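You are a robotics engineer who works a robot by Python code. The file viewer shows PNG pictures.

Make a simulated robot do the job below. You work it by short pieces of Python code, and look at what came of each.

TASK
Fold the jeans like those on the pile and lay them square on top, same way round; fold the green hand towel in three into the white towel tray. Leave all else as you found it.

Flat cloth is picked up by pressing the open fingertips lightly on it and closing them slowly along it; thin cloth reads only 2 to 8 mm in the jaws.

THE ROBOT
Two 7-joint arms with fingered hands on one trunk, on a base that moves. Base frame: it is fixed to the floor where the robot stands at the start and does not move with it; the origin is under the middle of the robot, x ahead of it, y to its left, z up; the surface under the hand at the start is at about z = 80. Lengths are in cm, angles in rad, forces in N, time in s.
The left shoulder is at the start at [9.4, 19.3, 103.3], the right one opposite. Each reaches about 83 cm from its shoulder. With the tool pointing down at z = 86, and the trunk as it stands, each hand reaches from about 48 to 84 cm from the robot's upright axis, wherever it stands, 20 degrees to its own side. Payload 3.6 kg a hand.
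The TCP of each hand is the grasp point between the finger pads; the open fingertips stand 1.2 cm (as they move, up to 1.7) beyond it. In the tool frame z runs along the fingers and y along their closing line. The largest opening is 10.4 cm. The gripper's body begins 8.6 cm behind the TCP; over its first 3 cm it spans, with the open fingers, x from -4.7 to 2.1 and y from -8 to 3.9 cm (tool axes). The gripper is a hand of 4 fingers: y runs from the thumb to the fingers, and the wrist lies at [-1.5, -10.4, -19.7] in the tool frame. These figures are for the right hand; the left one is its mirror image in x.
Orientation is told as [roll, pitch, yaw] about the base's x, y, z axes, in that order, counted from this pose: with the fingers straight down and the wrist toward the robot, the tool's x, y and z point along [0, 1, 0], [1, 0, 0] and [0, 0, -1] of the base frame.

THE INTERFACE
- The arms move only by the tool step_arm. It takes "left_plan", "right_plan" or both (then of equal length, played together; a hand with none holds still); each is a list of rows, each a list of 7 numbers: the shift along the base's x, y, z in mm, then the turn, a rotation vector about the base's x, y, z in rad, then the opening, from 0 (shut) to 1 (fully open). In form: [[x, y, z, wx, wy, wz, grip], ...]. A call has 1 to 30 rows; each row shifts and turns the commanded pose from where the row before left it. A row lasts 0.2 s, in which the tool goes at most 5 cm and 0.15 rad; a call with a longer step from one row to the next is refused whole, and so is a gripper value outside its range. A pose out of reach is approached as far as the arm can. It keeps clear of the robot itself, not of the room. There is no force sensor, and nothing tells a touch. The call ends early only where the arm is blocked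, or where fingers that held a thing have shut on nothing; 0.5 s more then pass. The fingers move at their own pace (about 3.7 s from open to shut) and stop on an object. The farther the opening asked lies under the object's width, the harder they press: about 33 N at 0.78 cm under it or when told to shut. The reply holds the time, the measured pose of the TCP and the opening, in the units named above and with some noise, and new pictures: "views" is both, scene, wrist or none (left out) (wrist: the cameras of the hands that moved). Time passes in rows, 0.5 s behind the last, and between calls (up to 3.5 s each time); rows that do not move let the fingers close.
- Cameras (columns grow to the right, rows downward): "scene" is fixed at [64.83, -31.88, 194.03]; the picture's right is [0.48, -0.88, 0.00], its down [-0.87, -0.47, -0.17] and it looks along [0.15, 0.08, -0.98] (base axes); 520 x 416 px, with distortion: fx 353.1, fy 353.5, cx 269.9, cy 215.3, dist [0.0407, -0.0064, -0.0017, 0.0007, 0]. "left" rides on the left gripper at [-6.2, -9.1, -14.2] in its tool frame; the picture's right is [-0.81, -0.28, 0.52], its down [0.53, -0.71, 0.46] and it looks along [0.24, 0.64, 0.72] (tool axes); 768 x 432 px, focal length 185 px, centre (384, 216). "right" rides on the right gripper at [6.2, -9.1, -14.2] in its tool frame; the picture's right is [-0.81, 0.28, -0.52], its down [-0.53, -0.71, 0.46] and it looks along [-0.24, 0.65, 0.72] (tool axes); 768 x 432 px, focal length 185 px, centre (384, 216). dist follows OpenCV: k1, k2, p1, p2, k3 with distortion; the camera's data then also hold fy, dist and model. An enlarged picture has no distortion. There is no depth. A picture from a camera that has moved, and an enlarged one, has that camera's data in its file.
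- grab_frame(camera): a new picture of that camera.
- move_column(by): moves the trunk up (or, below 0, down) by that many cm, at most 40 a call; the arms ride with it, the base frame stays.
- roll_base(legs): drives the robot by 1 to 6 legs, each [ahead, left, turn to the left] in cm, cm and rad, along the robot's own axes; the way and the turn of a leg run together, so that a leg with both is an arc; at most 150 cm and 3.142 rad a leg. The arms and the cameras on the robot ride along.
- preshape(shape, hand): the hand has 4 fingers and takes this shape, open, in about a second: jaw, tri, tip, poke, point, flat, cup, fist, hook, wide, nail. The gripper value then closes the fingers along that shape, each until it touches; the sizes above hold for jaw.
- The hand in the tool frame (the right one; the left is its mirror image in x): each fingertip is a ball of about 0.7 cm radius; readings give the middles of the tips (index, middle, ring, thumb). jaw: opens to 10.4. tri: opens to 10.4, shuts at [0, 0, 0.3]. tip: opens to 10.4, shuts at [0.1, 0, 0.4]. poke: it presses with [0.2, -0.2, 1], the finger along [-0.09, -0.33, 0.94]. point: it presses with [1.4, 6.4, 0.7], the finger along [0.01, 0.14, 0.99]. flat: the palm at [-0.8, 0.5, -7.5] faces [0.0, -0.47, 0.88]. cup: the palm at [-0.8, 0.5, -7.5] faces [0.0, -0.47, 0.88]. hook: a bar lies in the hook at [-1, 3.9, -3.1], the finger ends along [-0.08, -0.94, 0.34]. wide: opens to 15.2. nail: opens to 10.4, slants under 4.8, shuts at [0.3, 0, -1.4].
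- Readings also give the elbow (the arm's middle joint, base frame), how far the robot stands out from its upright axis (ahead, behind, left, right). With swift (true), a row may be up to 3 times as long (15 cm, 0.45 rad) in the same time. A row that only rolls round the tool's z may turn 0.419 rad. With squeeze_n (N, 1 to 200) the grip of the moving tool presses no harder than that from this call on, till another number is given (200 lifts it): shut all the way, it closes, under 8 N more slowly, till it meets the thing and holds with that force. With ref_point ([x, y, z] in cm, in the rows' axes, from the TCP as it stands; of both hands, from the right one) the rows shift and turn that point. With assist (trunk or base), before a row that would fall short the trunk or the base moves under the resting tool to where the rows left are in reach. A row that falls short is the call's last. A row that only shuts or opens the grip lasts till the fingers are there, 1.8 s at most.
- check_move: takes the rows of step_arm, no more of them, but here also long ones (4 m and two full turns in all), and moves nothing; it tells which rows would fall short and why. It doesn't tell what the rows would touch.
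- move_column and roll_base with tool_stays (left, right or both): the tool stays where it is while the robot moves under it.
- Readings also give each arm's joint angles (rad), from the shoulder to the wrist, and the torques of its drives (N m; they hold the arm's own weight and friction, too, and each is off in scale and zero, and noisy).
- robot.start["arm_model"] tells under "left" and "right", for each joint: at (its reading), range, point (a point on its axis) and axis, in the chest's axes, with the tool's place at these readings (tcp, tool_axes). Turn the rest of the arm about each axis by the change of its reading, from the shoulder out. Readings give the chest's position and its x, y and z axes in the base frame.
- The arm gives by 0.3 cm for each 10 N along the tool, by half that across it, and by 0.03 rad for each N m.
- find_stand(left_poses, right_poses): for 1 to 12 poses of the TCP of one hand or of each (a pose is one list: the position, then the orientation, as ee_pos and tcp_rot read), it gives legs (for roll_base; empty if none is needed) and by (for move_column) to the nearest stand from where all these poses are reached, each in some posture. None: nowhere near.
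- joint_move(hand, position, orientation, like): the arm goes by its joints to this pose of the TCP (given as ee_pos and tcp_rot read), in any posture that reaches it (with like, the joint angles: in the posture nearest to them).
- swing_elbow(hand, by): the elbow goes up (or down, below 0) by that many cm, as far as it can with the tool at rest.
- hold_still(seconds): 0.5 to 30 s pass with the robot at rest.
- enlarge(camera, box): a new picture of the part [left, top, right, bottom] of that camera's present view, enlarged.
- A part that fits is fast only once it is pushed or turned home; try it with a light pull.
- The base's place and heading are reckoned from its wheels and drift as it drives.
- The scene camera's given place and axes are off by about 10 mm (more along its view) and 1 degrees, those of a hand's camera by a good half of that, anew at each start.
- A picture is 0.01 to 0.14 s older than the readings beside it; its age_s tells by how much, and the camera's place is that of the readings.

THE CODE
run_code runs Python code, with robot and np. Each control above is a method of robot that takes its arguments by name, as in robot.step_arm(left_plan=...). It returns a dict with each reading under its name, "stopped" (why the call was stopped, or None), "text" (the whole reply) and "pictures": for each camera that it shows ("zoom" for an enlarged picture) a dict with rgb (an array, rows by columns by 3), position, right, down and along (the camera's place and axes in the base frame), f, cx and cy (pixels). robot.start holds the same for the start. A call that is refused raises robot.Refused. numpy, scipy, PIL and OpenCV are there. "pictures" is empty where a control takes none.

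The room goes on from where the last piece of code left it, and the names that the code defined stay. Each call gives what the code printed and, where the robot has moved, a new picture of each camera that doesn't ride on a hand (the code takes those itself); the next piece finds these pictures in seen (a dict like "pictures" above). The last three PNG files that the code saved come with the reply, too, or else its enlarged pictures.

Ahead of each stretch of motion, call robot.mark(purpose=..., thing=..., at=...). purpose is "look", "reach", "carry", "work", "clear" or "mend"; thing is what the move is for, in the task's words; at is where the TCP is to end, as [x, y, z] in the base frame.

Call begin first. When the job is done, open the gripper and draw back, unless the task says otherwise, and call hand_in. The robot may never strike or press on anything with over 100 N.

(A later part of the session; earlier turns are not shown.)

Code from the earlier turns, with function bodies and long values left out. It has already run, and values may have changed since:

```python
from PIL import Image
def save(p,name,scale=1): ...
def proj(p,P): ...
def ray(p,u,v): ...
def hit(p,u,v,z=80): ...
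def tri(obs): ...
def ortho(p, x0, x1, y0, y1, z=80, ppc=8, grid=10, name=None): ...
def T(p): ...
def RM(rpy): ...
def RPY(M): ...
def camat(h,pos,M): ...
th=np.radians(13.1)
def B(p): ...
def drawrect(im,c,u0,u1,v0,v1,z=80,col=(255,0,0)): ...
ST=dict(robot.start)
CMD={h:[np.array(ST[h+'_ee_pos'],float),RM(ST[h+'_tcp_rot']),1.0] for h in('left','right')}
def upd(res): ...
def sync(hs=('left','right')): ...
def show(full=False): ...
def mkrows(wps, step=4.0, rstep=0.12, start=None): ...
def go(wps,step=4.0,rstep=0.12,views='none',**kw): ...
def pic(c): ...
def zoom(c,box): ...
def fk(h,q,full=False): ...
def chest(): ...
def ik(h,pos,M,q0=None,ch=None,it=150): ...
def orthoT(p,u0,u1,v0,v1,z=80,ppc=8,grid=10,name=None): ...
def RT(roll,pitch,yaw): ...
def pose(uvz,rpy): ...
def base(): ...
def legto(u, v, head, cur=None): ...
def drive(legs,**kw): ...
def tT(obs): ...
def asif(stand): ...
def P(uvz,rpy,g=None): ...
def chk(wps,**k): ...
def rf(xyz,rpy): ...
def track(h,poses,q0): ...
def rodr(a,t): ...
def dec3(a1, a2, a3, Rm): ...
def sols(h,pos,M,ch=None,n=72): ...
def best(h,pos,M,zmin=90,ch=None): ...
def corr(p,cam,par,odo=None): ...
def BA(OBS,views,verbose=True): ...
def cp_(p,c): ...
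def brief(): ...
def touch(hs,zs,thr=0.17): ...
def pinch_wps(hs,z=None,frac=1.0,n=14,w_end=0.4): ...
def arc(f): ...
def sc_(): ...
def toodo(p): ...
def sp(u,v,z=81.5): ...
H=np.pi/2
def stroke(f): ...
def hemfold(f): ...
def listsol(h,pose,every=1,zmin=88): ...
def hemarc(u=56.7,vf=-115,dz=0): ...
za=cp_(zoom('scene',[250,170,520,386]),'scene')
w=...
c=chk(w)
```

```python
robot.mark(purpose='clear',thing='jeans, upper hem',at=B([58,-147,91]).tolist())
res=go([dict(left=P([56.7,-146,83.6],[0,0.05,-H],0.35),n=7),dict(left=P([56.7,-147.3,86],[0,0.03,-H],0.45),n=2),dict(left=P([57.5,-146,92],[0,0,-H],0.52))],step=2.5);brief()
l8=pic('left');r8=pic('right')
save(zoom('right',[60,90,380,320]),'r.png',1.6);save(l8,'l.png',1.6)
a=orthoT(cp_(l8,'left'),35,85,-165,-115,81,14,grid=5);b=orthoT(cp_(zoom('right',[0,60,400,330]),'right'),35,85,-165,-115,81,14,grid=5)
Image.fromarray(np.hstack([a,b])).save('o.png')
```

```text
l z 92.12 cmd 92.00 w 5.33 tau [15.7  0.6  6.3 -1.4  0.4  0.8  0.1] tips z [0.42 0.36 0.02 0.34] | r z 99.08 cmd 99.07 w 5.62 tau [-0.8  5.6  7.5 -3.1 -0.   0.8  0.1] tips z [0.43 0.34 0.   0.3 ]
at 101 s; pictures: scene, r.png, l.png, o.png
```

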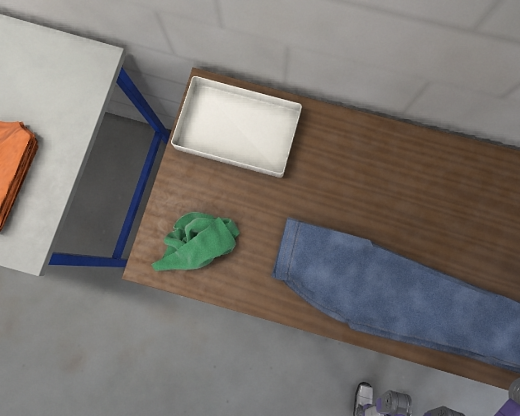

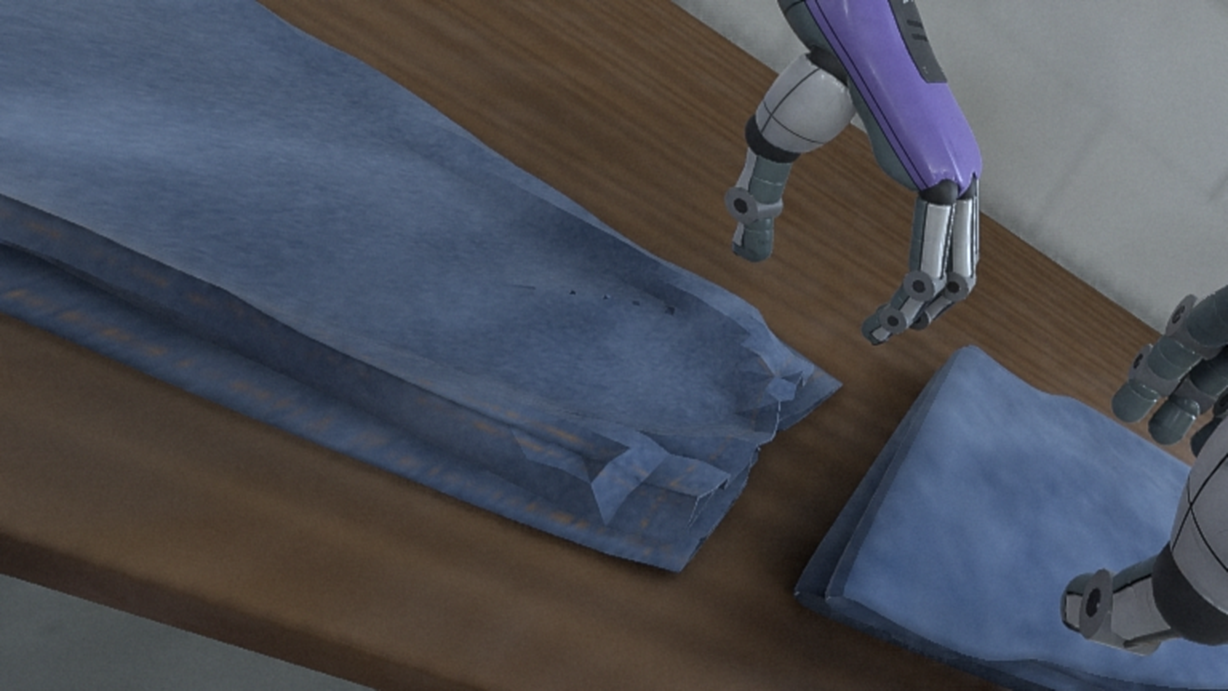

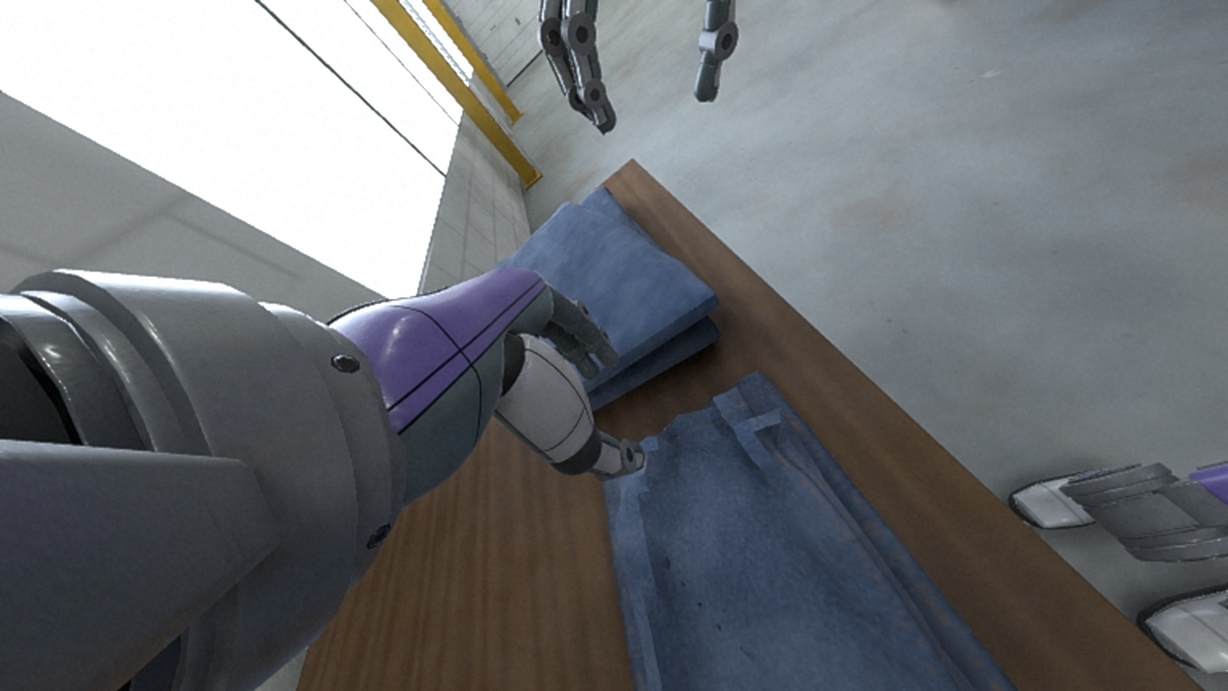

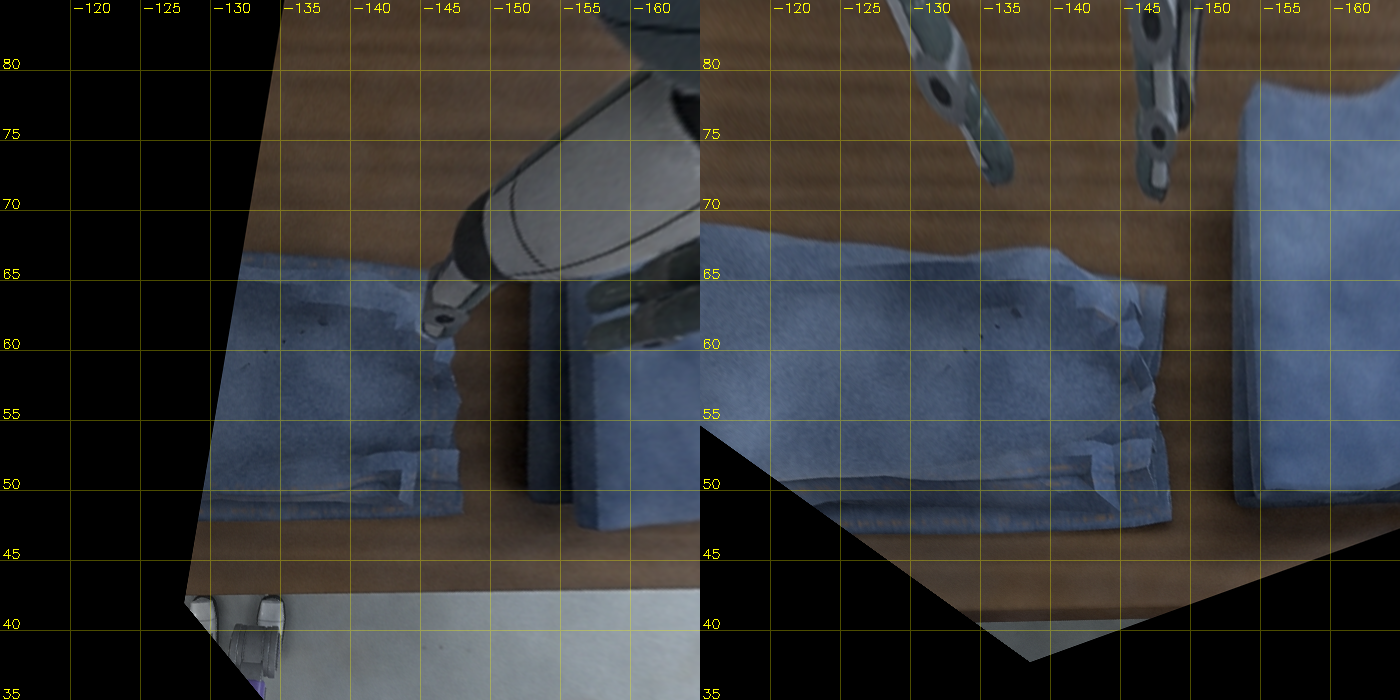

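```python
def arc2(f,uL,uR,vf,R=1.0,zend=85):
    pts=[(-26.5,88,0,0),(-21,96,-0.1,-0.1),(-11,103,-0.22,-0.22),(0,105,-0.3,-0.25),(11,102.5,-0.35,-0.15),(21,95.5,-0.4,0),(26,89,-0.45,0.1),(28,zend,-0.45,0.15)]
    return [dict(left=f([uL,vf+dv*R,80+(z-80)*(R if z>90 else 1)],[0,pl,-H]),right=f([uR,vf+dv*R,80+(z-80)*(R if z>90 else 1)],[0,pr,H])) for dv,z,pl,pr in pts]
for S in [(12,-118),(14,-117),(16,-116)]:
    f=asif(S);print(S)
    w=[dict(left=f([62.8,-143.5,90],[0,0,-H]),right=f([49,-156,95],[0,-0.2,0.7])),dict(right=f([50.8,-143.5,88],[0,0,H])),dict(left=f([62.8,-143.5,81.3],[0,0,-H]),right=f([50.8,-143.5,81.3],[0,0,H]))]+arc2(f,63.5,50,-115)
    chk(w)
f=asif((14,-117))
for wp in [w[2]]+arc2(f,63.5,50,-115)[::2]: print(best('right',*wp['right'][:2]))
```

```text
(12, -118)
every row is in reach
(14, -117)
every row is in reach
(16, -116)
every row is in reach
+1: m0.33 q[ 0.44  2.22 -0.32  2.18 -0.3   0.74  1.31] ez120 | -1: m0.33 q[ 0.57  2.   -0.3   2.18  2.52 -0.85 -1.53] ez115
+1: m0.32 q[ 0.57  2.19 -0.15  2.2  -0.39  0.88  1.62] ez121 | -1: m0.32 q[ 0.62  1.96 -0.05  2.2   2.5  -1.   -1.26] ez115
+1: m0.33 q[ 0.37  2.18  0.64  2.18 -0.22  0.88  2.13] ez121 | -1: m0.33 q[ 2.47  1.14 -1.25  2.18  2.36 -1.16 -0.43] ez108
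+1: m0.07 q[ 2.07  0.15 -0.82  1.98 -1.58  1.52 -2.93] ez101 | -1: m0.54 q[ 2.37  0.34 -1.16  1.98  1.79 -1.14  0.17] ez109
+1: m0.05 q[ 2.91 -0.33 -2.01  1.48 -0.6   0.56  2.92] ez121 | -1: m0.18 q[ 2.4  -0.22 -1.54  1.48  1.68 -1.03  0.16] ez109
at 101 s; pictures: scene
```

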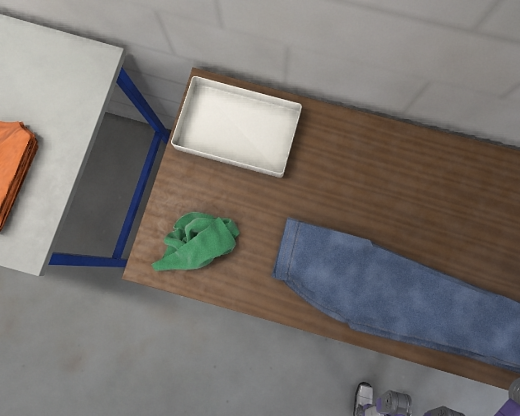

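```python
robot.mark(purpose='reach',thing='jeans, upper hem corners',at=B([50.8,-143.5,81.3]).tolist())
res=drive([legto(12,-118,th)])
w=[dict(left=P([62.8,-143.8,90],[0,0,-H],0.52),right=P([49.5,-155,95],[0,-0.2,0.7],0.52)),dict(left=P([62.8,-143.8,86],[0,0,-H]),right=P([50.8,-143.8,86],[0,0,H]))]
c=chk(w+[dict(left=P([62.8,-143.8,81.3],[0,0,-H]),right=P([50.8,-143.8,81.3],[0,0,H]))]+arc2(P,63.5,50,-115))
if 'every row' in c['text']:
    res=go(w,step=3.5,rstep=0.14);show(True)
    l8=pic('left');r8=pic('right')
    save(zoom('right',[230,130,530,400]),'r.png',1.6);save(zoom('left',[240,130,540,400]),'l.png',1.6)
    a=orthoT(cp_(l8,'left'),35,85,-165,-115,81,14,grid=5);b=orthoT(cp_(r8,'right'),35,85,-165,-115,81,14,grid=5)
    Image.fromarray(np.hstack([a,b])).save('o.png')
```

```text
every row is in reach
left T [  62.8 -143.9   86. ] pos [93.73, -125.9, 86.03] rot [-0.003, 0.003, -1.342] w 5.33 err [-0.03 -0.08  0.03] elb [  51.2 -107.7  104. ]
   q [2.225, -0.209, -1.506, 0.993, 1.813, -1.04, -0.433] tau [16.45, 0.22, 7.4, -1.08, 0.33, 0.84, 0.1]
right T [  50.8 -143.8   86. ] pos [82.04, -128.54, 85.95] rot [0.0, -0.002, 1.803] w 5.44 err [-0.03  0.   -0.05] elb [  27.  -167.9  102.7]
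   q [1.902, 1.485, -1.169, 2.08, 2.142, -1.314, -1.025] tau [6.63, 4.87, 7.94, -0.15, 0.69, 0.28, 0.01]
base [38.39, -112.19, 0.233] [  12. -118.] trunk [-25.9, 27.7] chest [  19.7 -117.8  104.4] out [58.0, 29.0, 26.0, 57.0] stopped None t 105.7
at 106 s; pictures: scene, r.png, l.png, o.png
```

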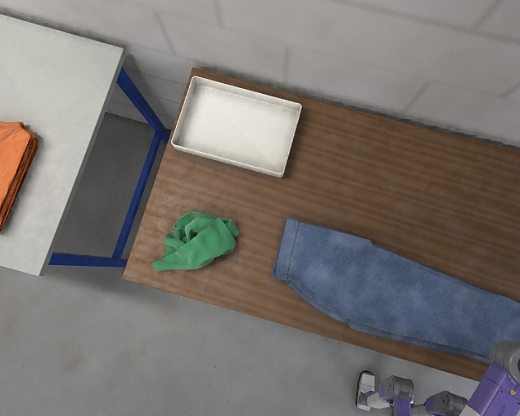

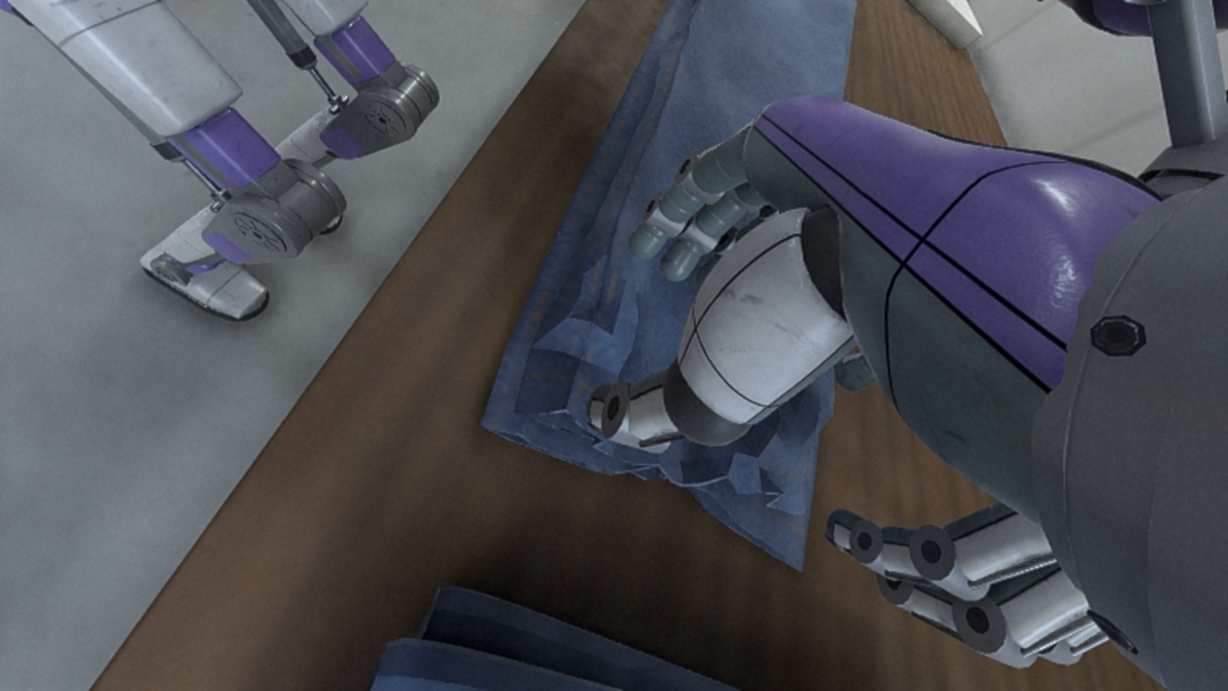

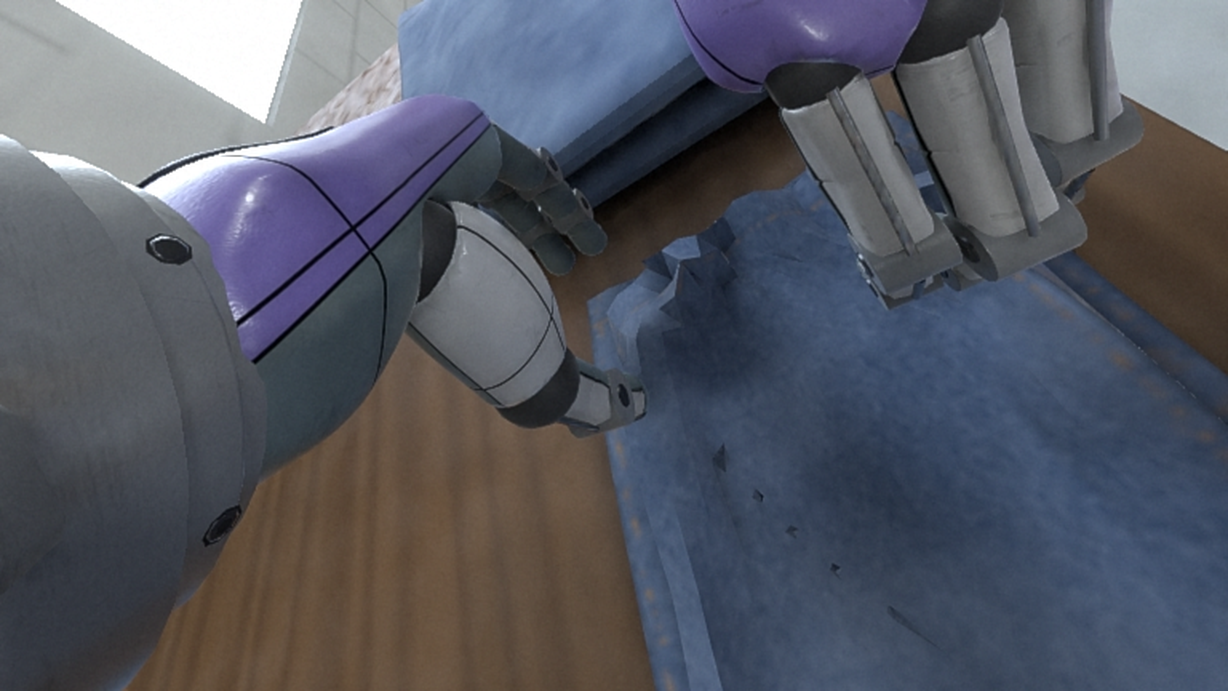

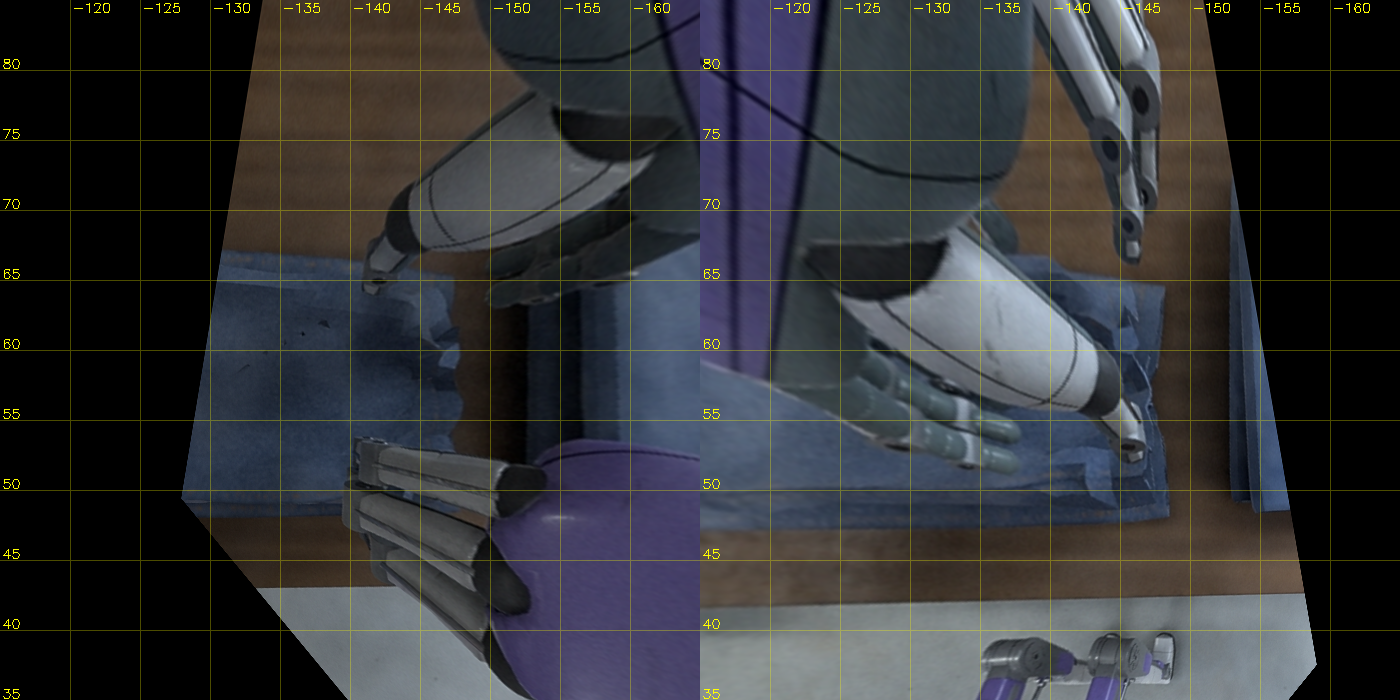

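```python
def pinch2(spec,n=13,w_end=0.3):
    # spec: hand->(z,frac)  frac=+1 thumb stays, -1 fingers stay
    w={'n':n};w2={'n':3}
    for h,(z,frac) in spec.items():
        p,M,g=CMD[h];y=M[:,1].copy();y[2]=0;y/=np.linalg.norm(y)
        q=p-y*frac*(g*10.4-w_end)/2;q[2]=z
        w[h]=(q,M,0.0);w2[h]=(q,M,0.0)
    return [w,w2]
res=go([dict(left=P([63,-143,82.6],[0,0,-H]),right=P([50.8,-143,82.6],[0,0,H]),n=2),dict(left=P([63,-143,81.25],[0,0,-H]),right=P([50.8,-143,81.25],[0,0,H]),n=3)]);brief()
res=go(pinch2(dict(left=(81.2,0.7),right=(81.2,-0.7))));brief();print(T(CMD['left'][0]),T(CMD['right'][0]))
robot.mark(purpose='work',thing='jeans, upper hem folded in',at=B([57,-87,85]).tolist())
res=go([dict(left=P([63.6,-140,88],[0,0,-H]),right=P([50.2,-140,88],[0,0,H]))],step=1.6);brief()
save(zoom('right',[230,130,530,400]),'r.png',1.6);save(zoom('left',[240,130,540,400]),'l.png',1.6)
```

```text
l z 81.55 cmd 81.25 w 5.38 tau [14.7 -1.1  5.2 -1.   0.1  0.1  0.1] tips z [0.42 0.36 0.02 0.31] | r z 81.60 cmd 81.25 w 5.46 tau [ 4.2  6.1  5.  -0.6 -0.4 -0.  -0.1] tips z [0.4  0.37 0.06 0.3 ]
l z 81.40 cmd 81.20 w 0.85 tau [15.3 -1.4  6.8 -0.9  0.4  0.2  0.1] tips z [ 0.38  0.26 -0.04 -0.14] | r z 81.64 cmd 81.20 w 0.72 tau [ 5.1  3.7  4.6  0.5 -0.4  0.3 -0.1] tips z [ 0.42  0.32  0.11 -0.03]
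[  63.  -141.2   81.2] [  50.8 -141.2   81.2]
l z 88.12 cmd 88.00 w 0.75 tau [18.2  0.4  8.9 -3.6 -0.2  1.2  0. ] tips z [ 0.36  0.23 -0.03 -0.14] | r z 88.05 cmd 88.00 w 0.38 tau [ 7.   2.3  7.2  0.5  1.1 -0.2  0.2] tips z [0.42 0.45 0.17 0.05]
at 113 s; pictures: scene, r.png, l.png
```

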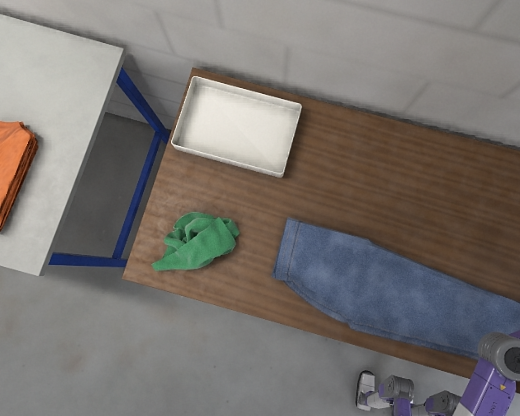

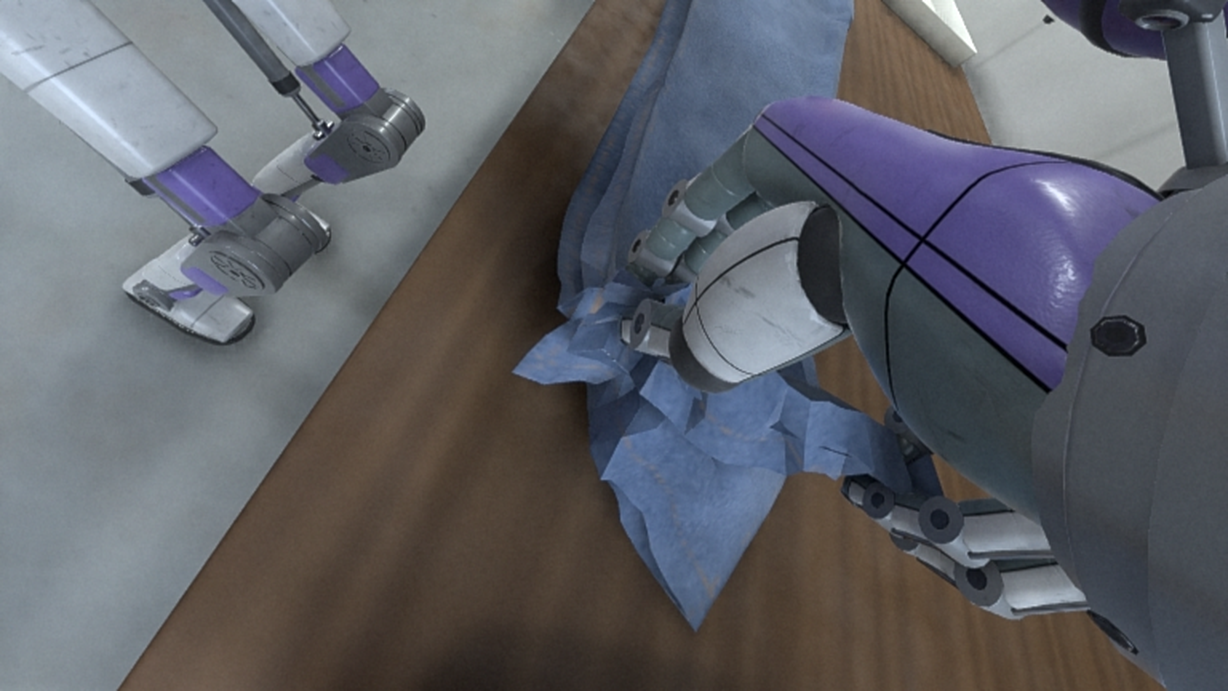

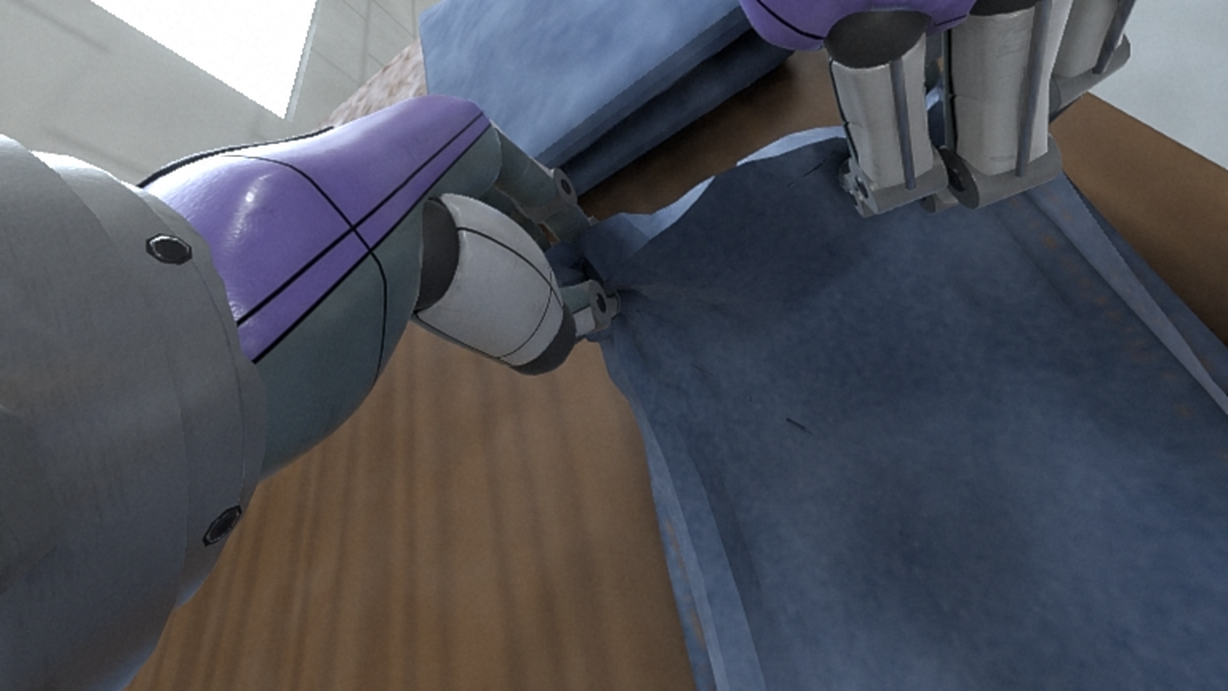

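```python
zz=cp_(zoom('right',[230,130,530,400]),'right')
for z in (80.3,81.5,83): print(z,T(hit(zz,697/1.6,630/1.6,z)),T(hit(zz,604/1.6,481/1.6,z)))
save(zoom('right',[335,225,520,385]),'r.png',1.8)
save(pic('left'),'l.png',1.6)
print(ST['right_fingertips'],ST['left_fingertips'])
```

```text
80.3 [  60.9 -147.7   80.3] [  54.5 -143.9   80.3]
81.5 [  59.9 -147.8   81.5] [  53.9 -144.2   81.5]
83 [  58.7 -147.9   83. ] [  53.2 -144.6   83. ]
[[0.61, 1.19, 0.42], [-1.2, 1.17, 0.45], [-2.75, 0.69, 0.17], [-0.18, -0.38, 0.05]] [[-0.79, 1.37, 0.36], [1.02, 1.05, 0.23], [2.79, 0.75, -0.03], [-0.34, 0.18, -0.14]]
at 113 s; pictures: r.png, l.png
```

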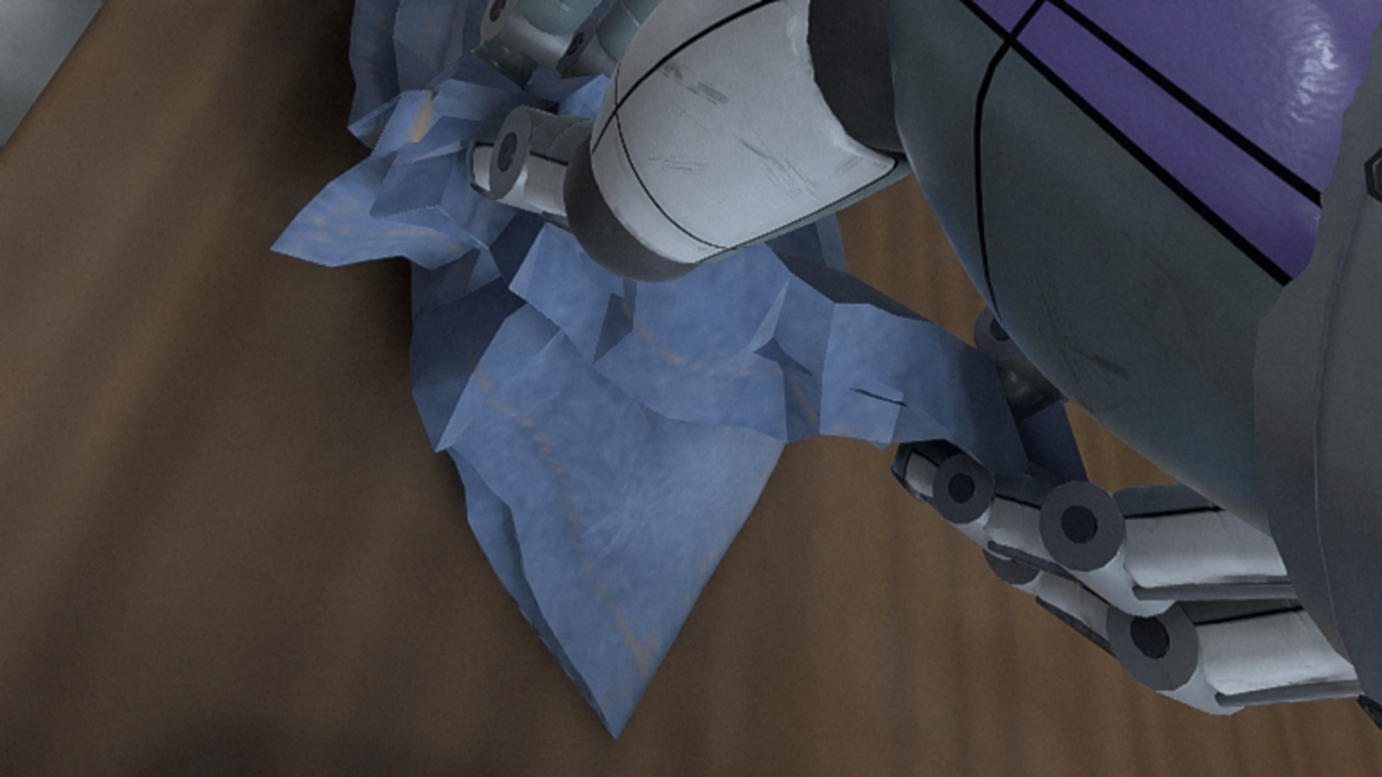

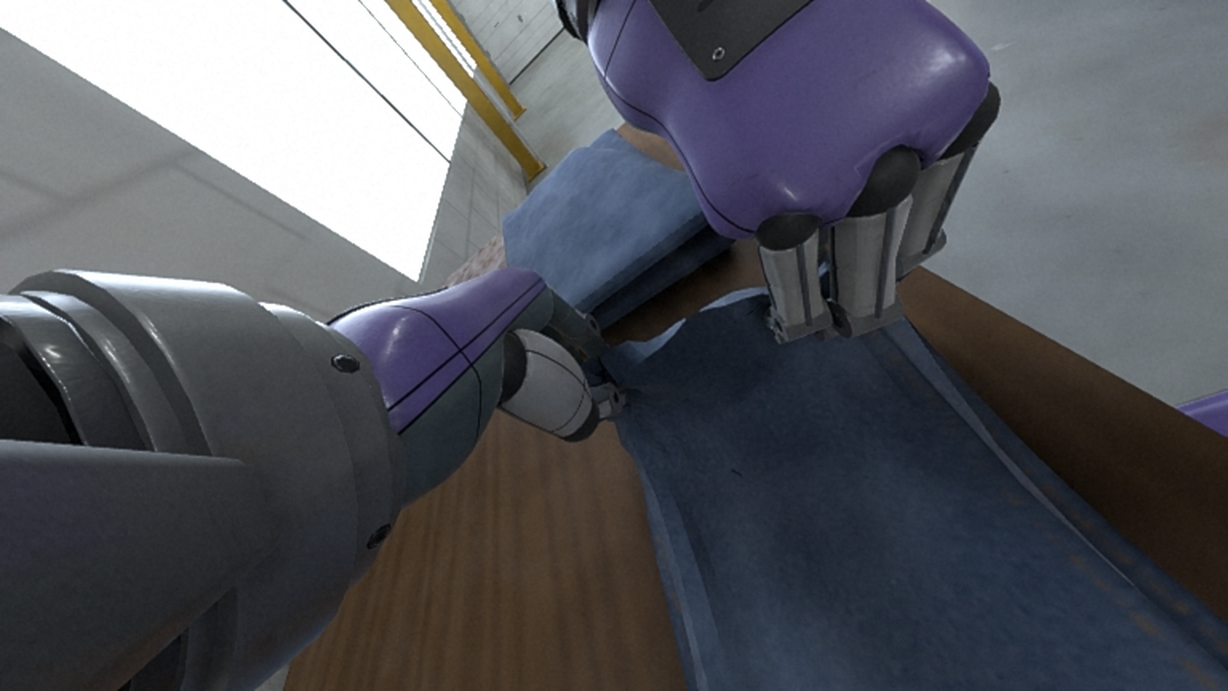

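```python
w=arc2(P,63.9,50.0,-116,R=0.95)[1:]
c=chk(w)
if 'every row' in c['text']:
    res=go(w[:5],step=2.6);brief();show()
    save(pic('right'),'r.png',1.6);save(pic('left'),'l.png',1.6)
    save(zoom('scene',[360,230,520,400]),'z.png',2)
```

```text
every row is in reach
l z 94.74 cmd 94.72 w 0.68 tau [13.8  1.4 10.2 -2.5  0.5  2.5 -0.1] tips z [ 0.32  0.23 -0.03 -0.14] | r z 94.71 cmd 94.72 w 0.11 tau [12.6 -0.9  9.6  0.7  1.7  0.8  0.3] tips z [ 0.5   0.46 -0.07  0.05]
left T [ 63.8 -96.1  94.7] pos [83.88, -79.17, 94.74] rot [0.003, -0.403, -1.349] w 0.68 err [-0.13 -0.1   0.02] elb [ 38.3 -72.4 100.4]
right T [ 50.3 -96.2  94.7] pos [70.82, -82.24, 94.71] rot [0.0, 0.003, 1.796] w 0.11 err [ 0.35 -0.02 -0.02] elb [  51.6 -135.4  111.5]
base [38.39, -112.18, 0.233] [  12. -118.] trunk [-25.9, 27.7] chest [  19.8 -117.8  104.3] out [58.0, 29.0, 52.0, 26.0] stopped None t 118.0
at 118 s; pictures: scene, r.png, l.png, z.png
```

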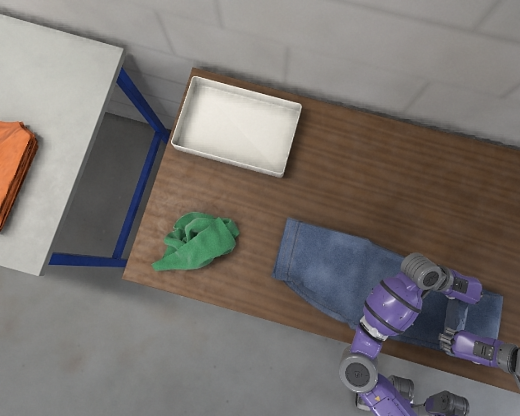

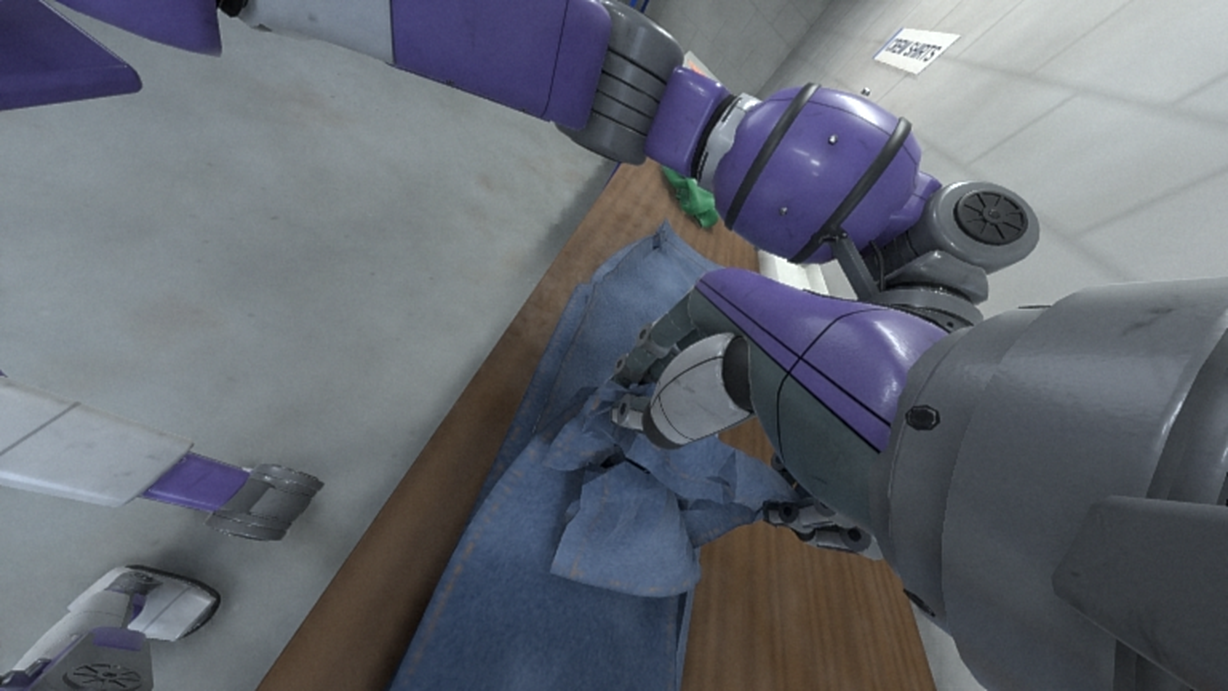

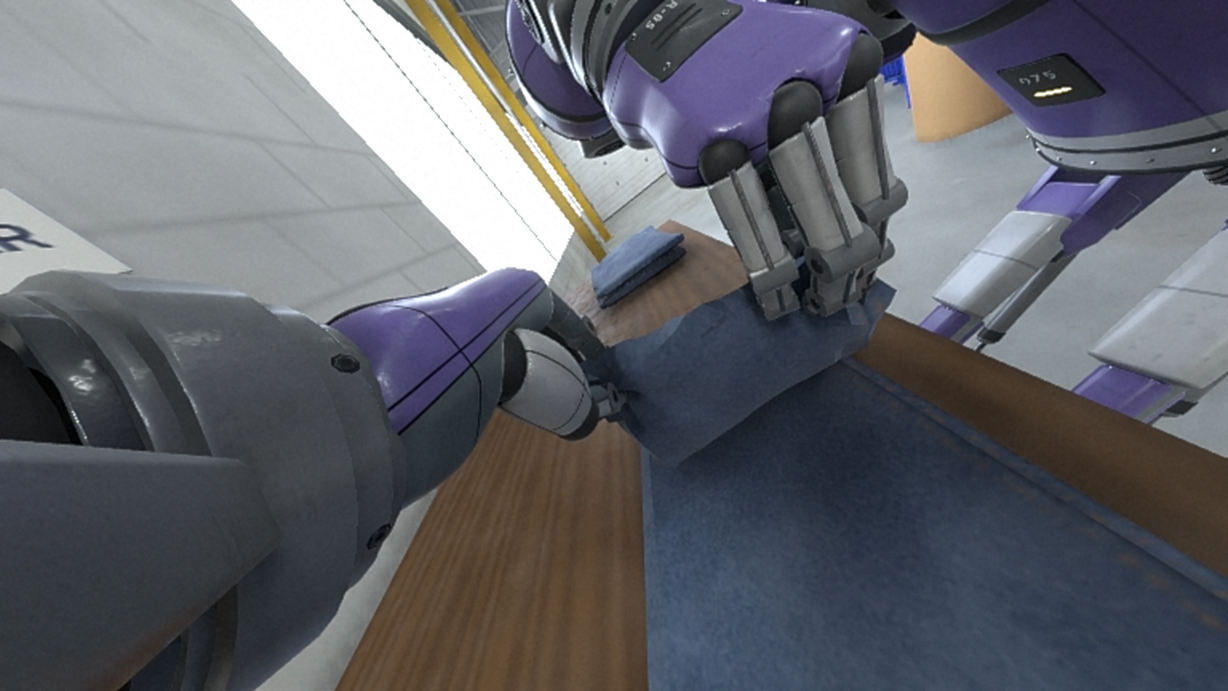

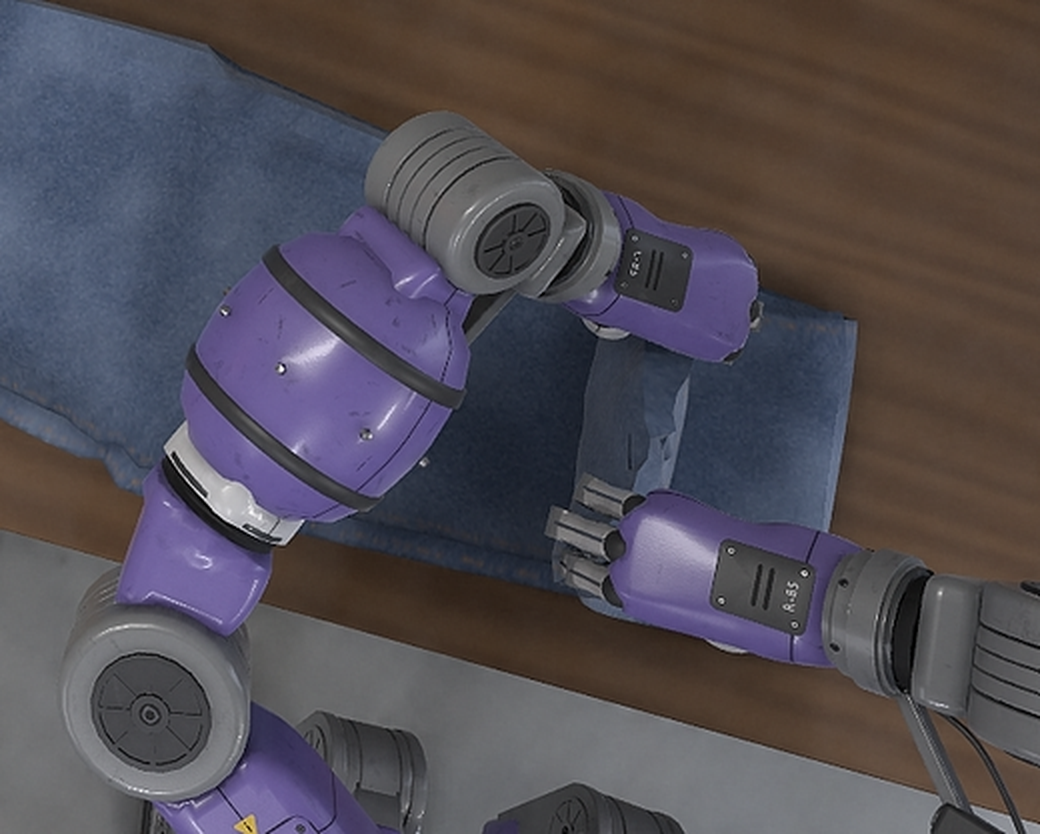

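```python
w=[dict(left=P([63.7,-91.3,89],[0,-0.45,-H]),right=P([50.3,-91.3,89],[0,0.08,H])),dict(left=P([63.7,-89.4,85],[0,-0.45,-H]),right=P([50.3,-89.4,85],[0,0.12,H]))]
res=go(w,step=2);brief();show()
save(pic('right'),'r.png',1.6);save(pic('left'),'l.png',1.6)
za=cp_(zoom('scene',[250,170,520,386]),'scene');orthoT(za,35,90,-130,-35,82,14,grid=5,name='o.png')
```

```text
l z 85.07 cmd 85.00 w 0.68 tau [14.   2.7  9.1  0.   0.9  1.1  0.1] tips z [ 0.32  0.23 -0.03 -0.14] | r z 85.07 cmd 85.00 w 0.11 tau [11.6 -0.3  9.   0.3  0.6  0.8  0.2] tips z [ 0.49  0.46 -0.08  0.05]
left T [ 63.6 -89.5  85.1] pos [82.27, -72.71, 85.07] rot [0.002, -0.447, -1.347] w 0.68 err [-0.03 -0.07  0.07] elb [ 36.2 -71.6  97.5]
right T [ 50.5 -89.6  85.1] pos [69.47, -75.81, 85.07] rot [0.005, 0.12, 1.798] w 0.11 err [ 0.22 -0.14  0.07] elb [  50.7 -126.5  107.3]
base [38.39, -112.18, 0.233] [  12. -118.] trunk [-25.9, 27.7] chest [  19.7 -117.8  104.4] out [57.0, 29.0, 56.0, 26.0] stopped None t 120.4
at 120 s; pictures: scene, r.png, l.png, o.png
```

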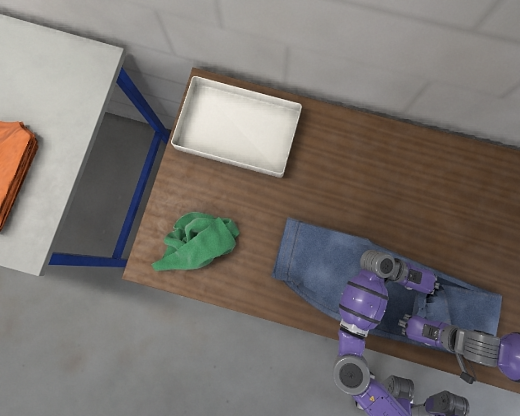

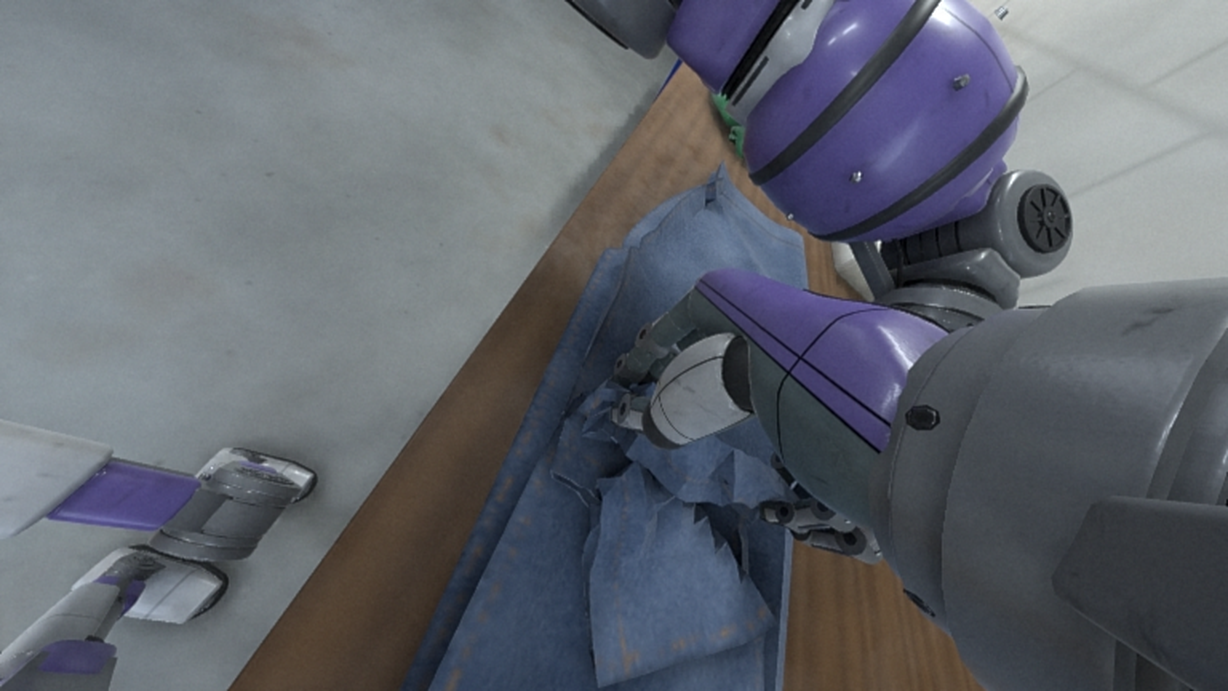

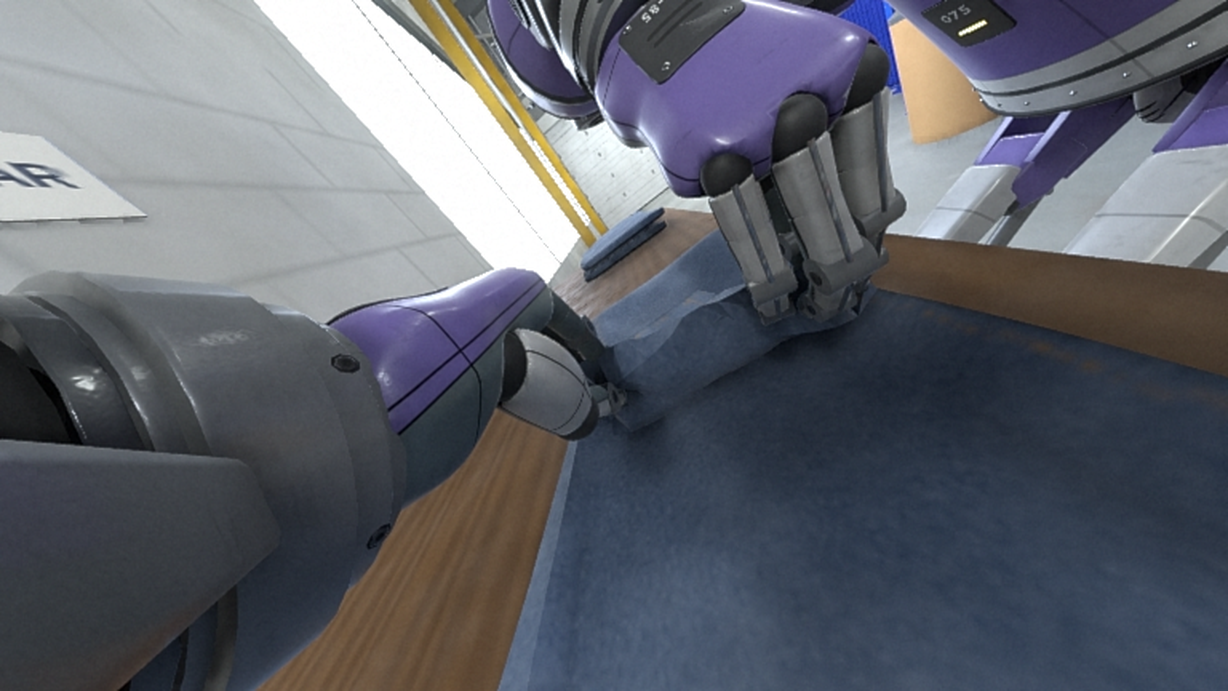

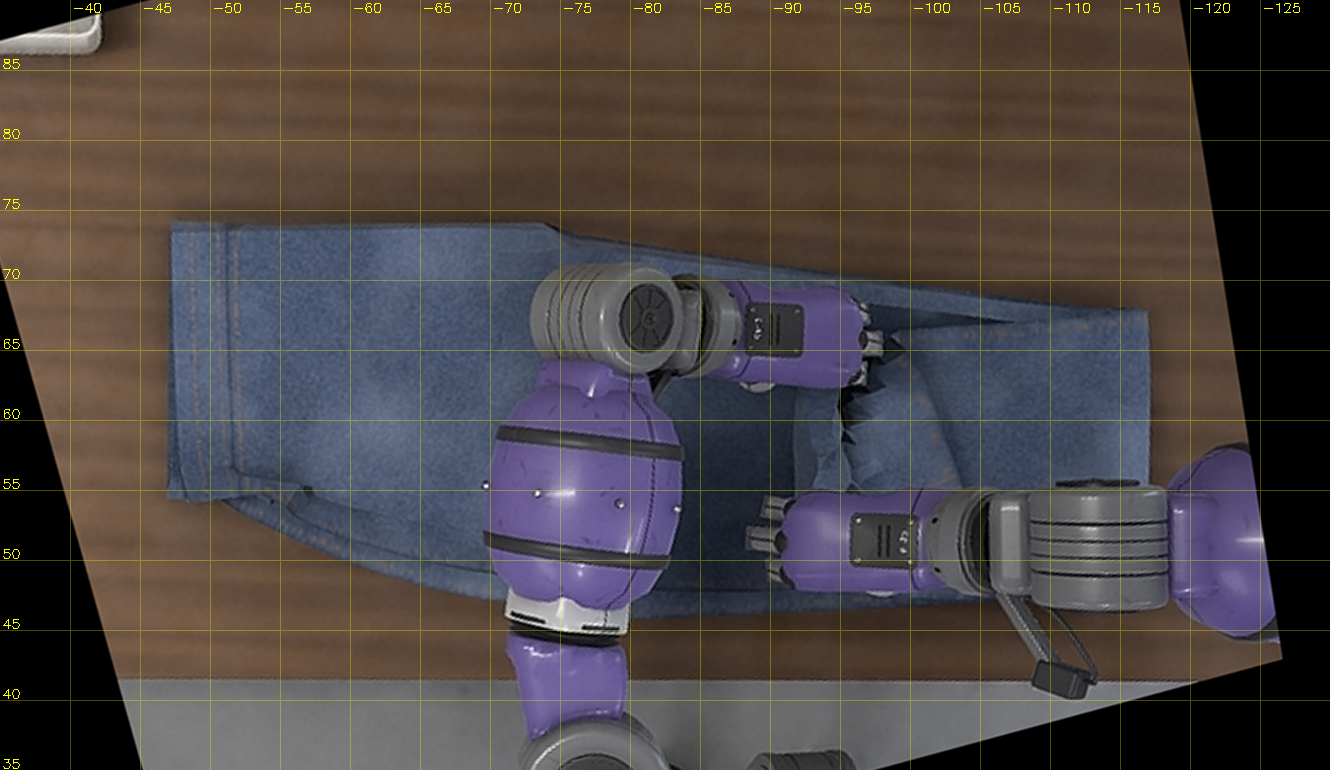

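```python
robot.mark(purpose='clear',thing='jeans, hems',at=B([47,-104,98]).tolist())
w=[dict(left=P([63.4,-89,84.8],[0,-0.45,-H],0.36),right=P([50.6,-89,84.6],[0,0.12,H],0.36),n=7),
   dict(left=P([63.4,-85.5,87.5],[0,-0.45,-H],0.5),right=P([50.6,-87.5,88],[0,0.1,H],0.5),n=3),
   dict(left=P([64,-78,97],[0,-0.3,-H+0.2],0.6),right=P([47,-108,97],[0,0,H-0.25],0.7))]
c=chk(w)
if 'every row' in c['text']:
    res=go(w,step=3);show(True)
    save(pic('right'),'r.png',1.6);save(pic('left'),'l.png',1.6)
    za=cp_(zoom('scene',[330,220,520,386]),'scene');orthoT(za,40,80,-125,-70,82,24,grid=5,name='o.png')
```

```text
every row is in reach
left T [ 64.1 -78.   97.1] pos [80.1, -61.42, 97.09] rot [-0.004, -0.302, -1.14] w 6.17 err [0.09 0.04 0.09] elb [ 36.6 -71.3 103.5]
   q [2.126, 1.136, -1.033, 0.97, 2.253, -1.808, -1.29] tau [12.49, 0.32, 6.0, 1.33, 0.88, 0.36, 0.12]
right T [  47.  -108.1   97. ] pos [70.29, -94.61, 96.99] rot [0.0, 0.0, 1.55] w 7.33 err [ 0.03 -0.07 -0.01] elb [  48.8 -147.3  114.6]
   q [2.587, 0.429, -1.452, 2.159, 1.709, -1.025, 0.524] tau [11.37, 0.2, 8.03, -3.48, -0.2, 0.49, -0.03]
base [38.39, -112.19, 0.233] [  12. -118.] trunk [-25.9, 27.7] chest [  19.7 -117.8  104.4] out [57.0, 29.0, 63.0, 36.0] stopped None t 126.3
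at 126 s; pictures: scene, r.png, l.png, o.png
```

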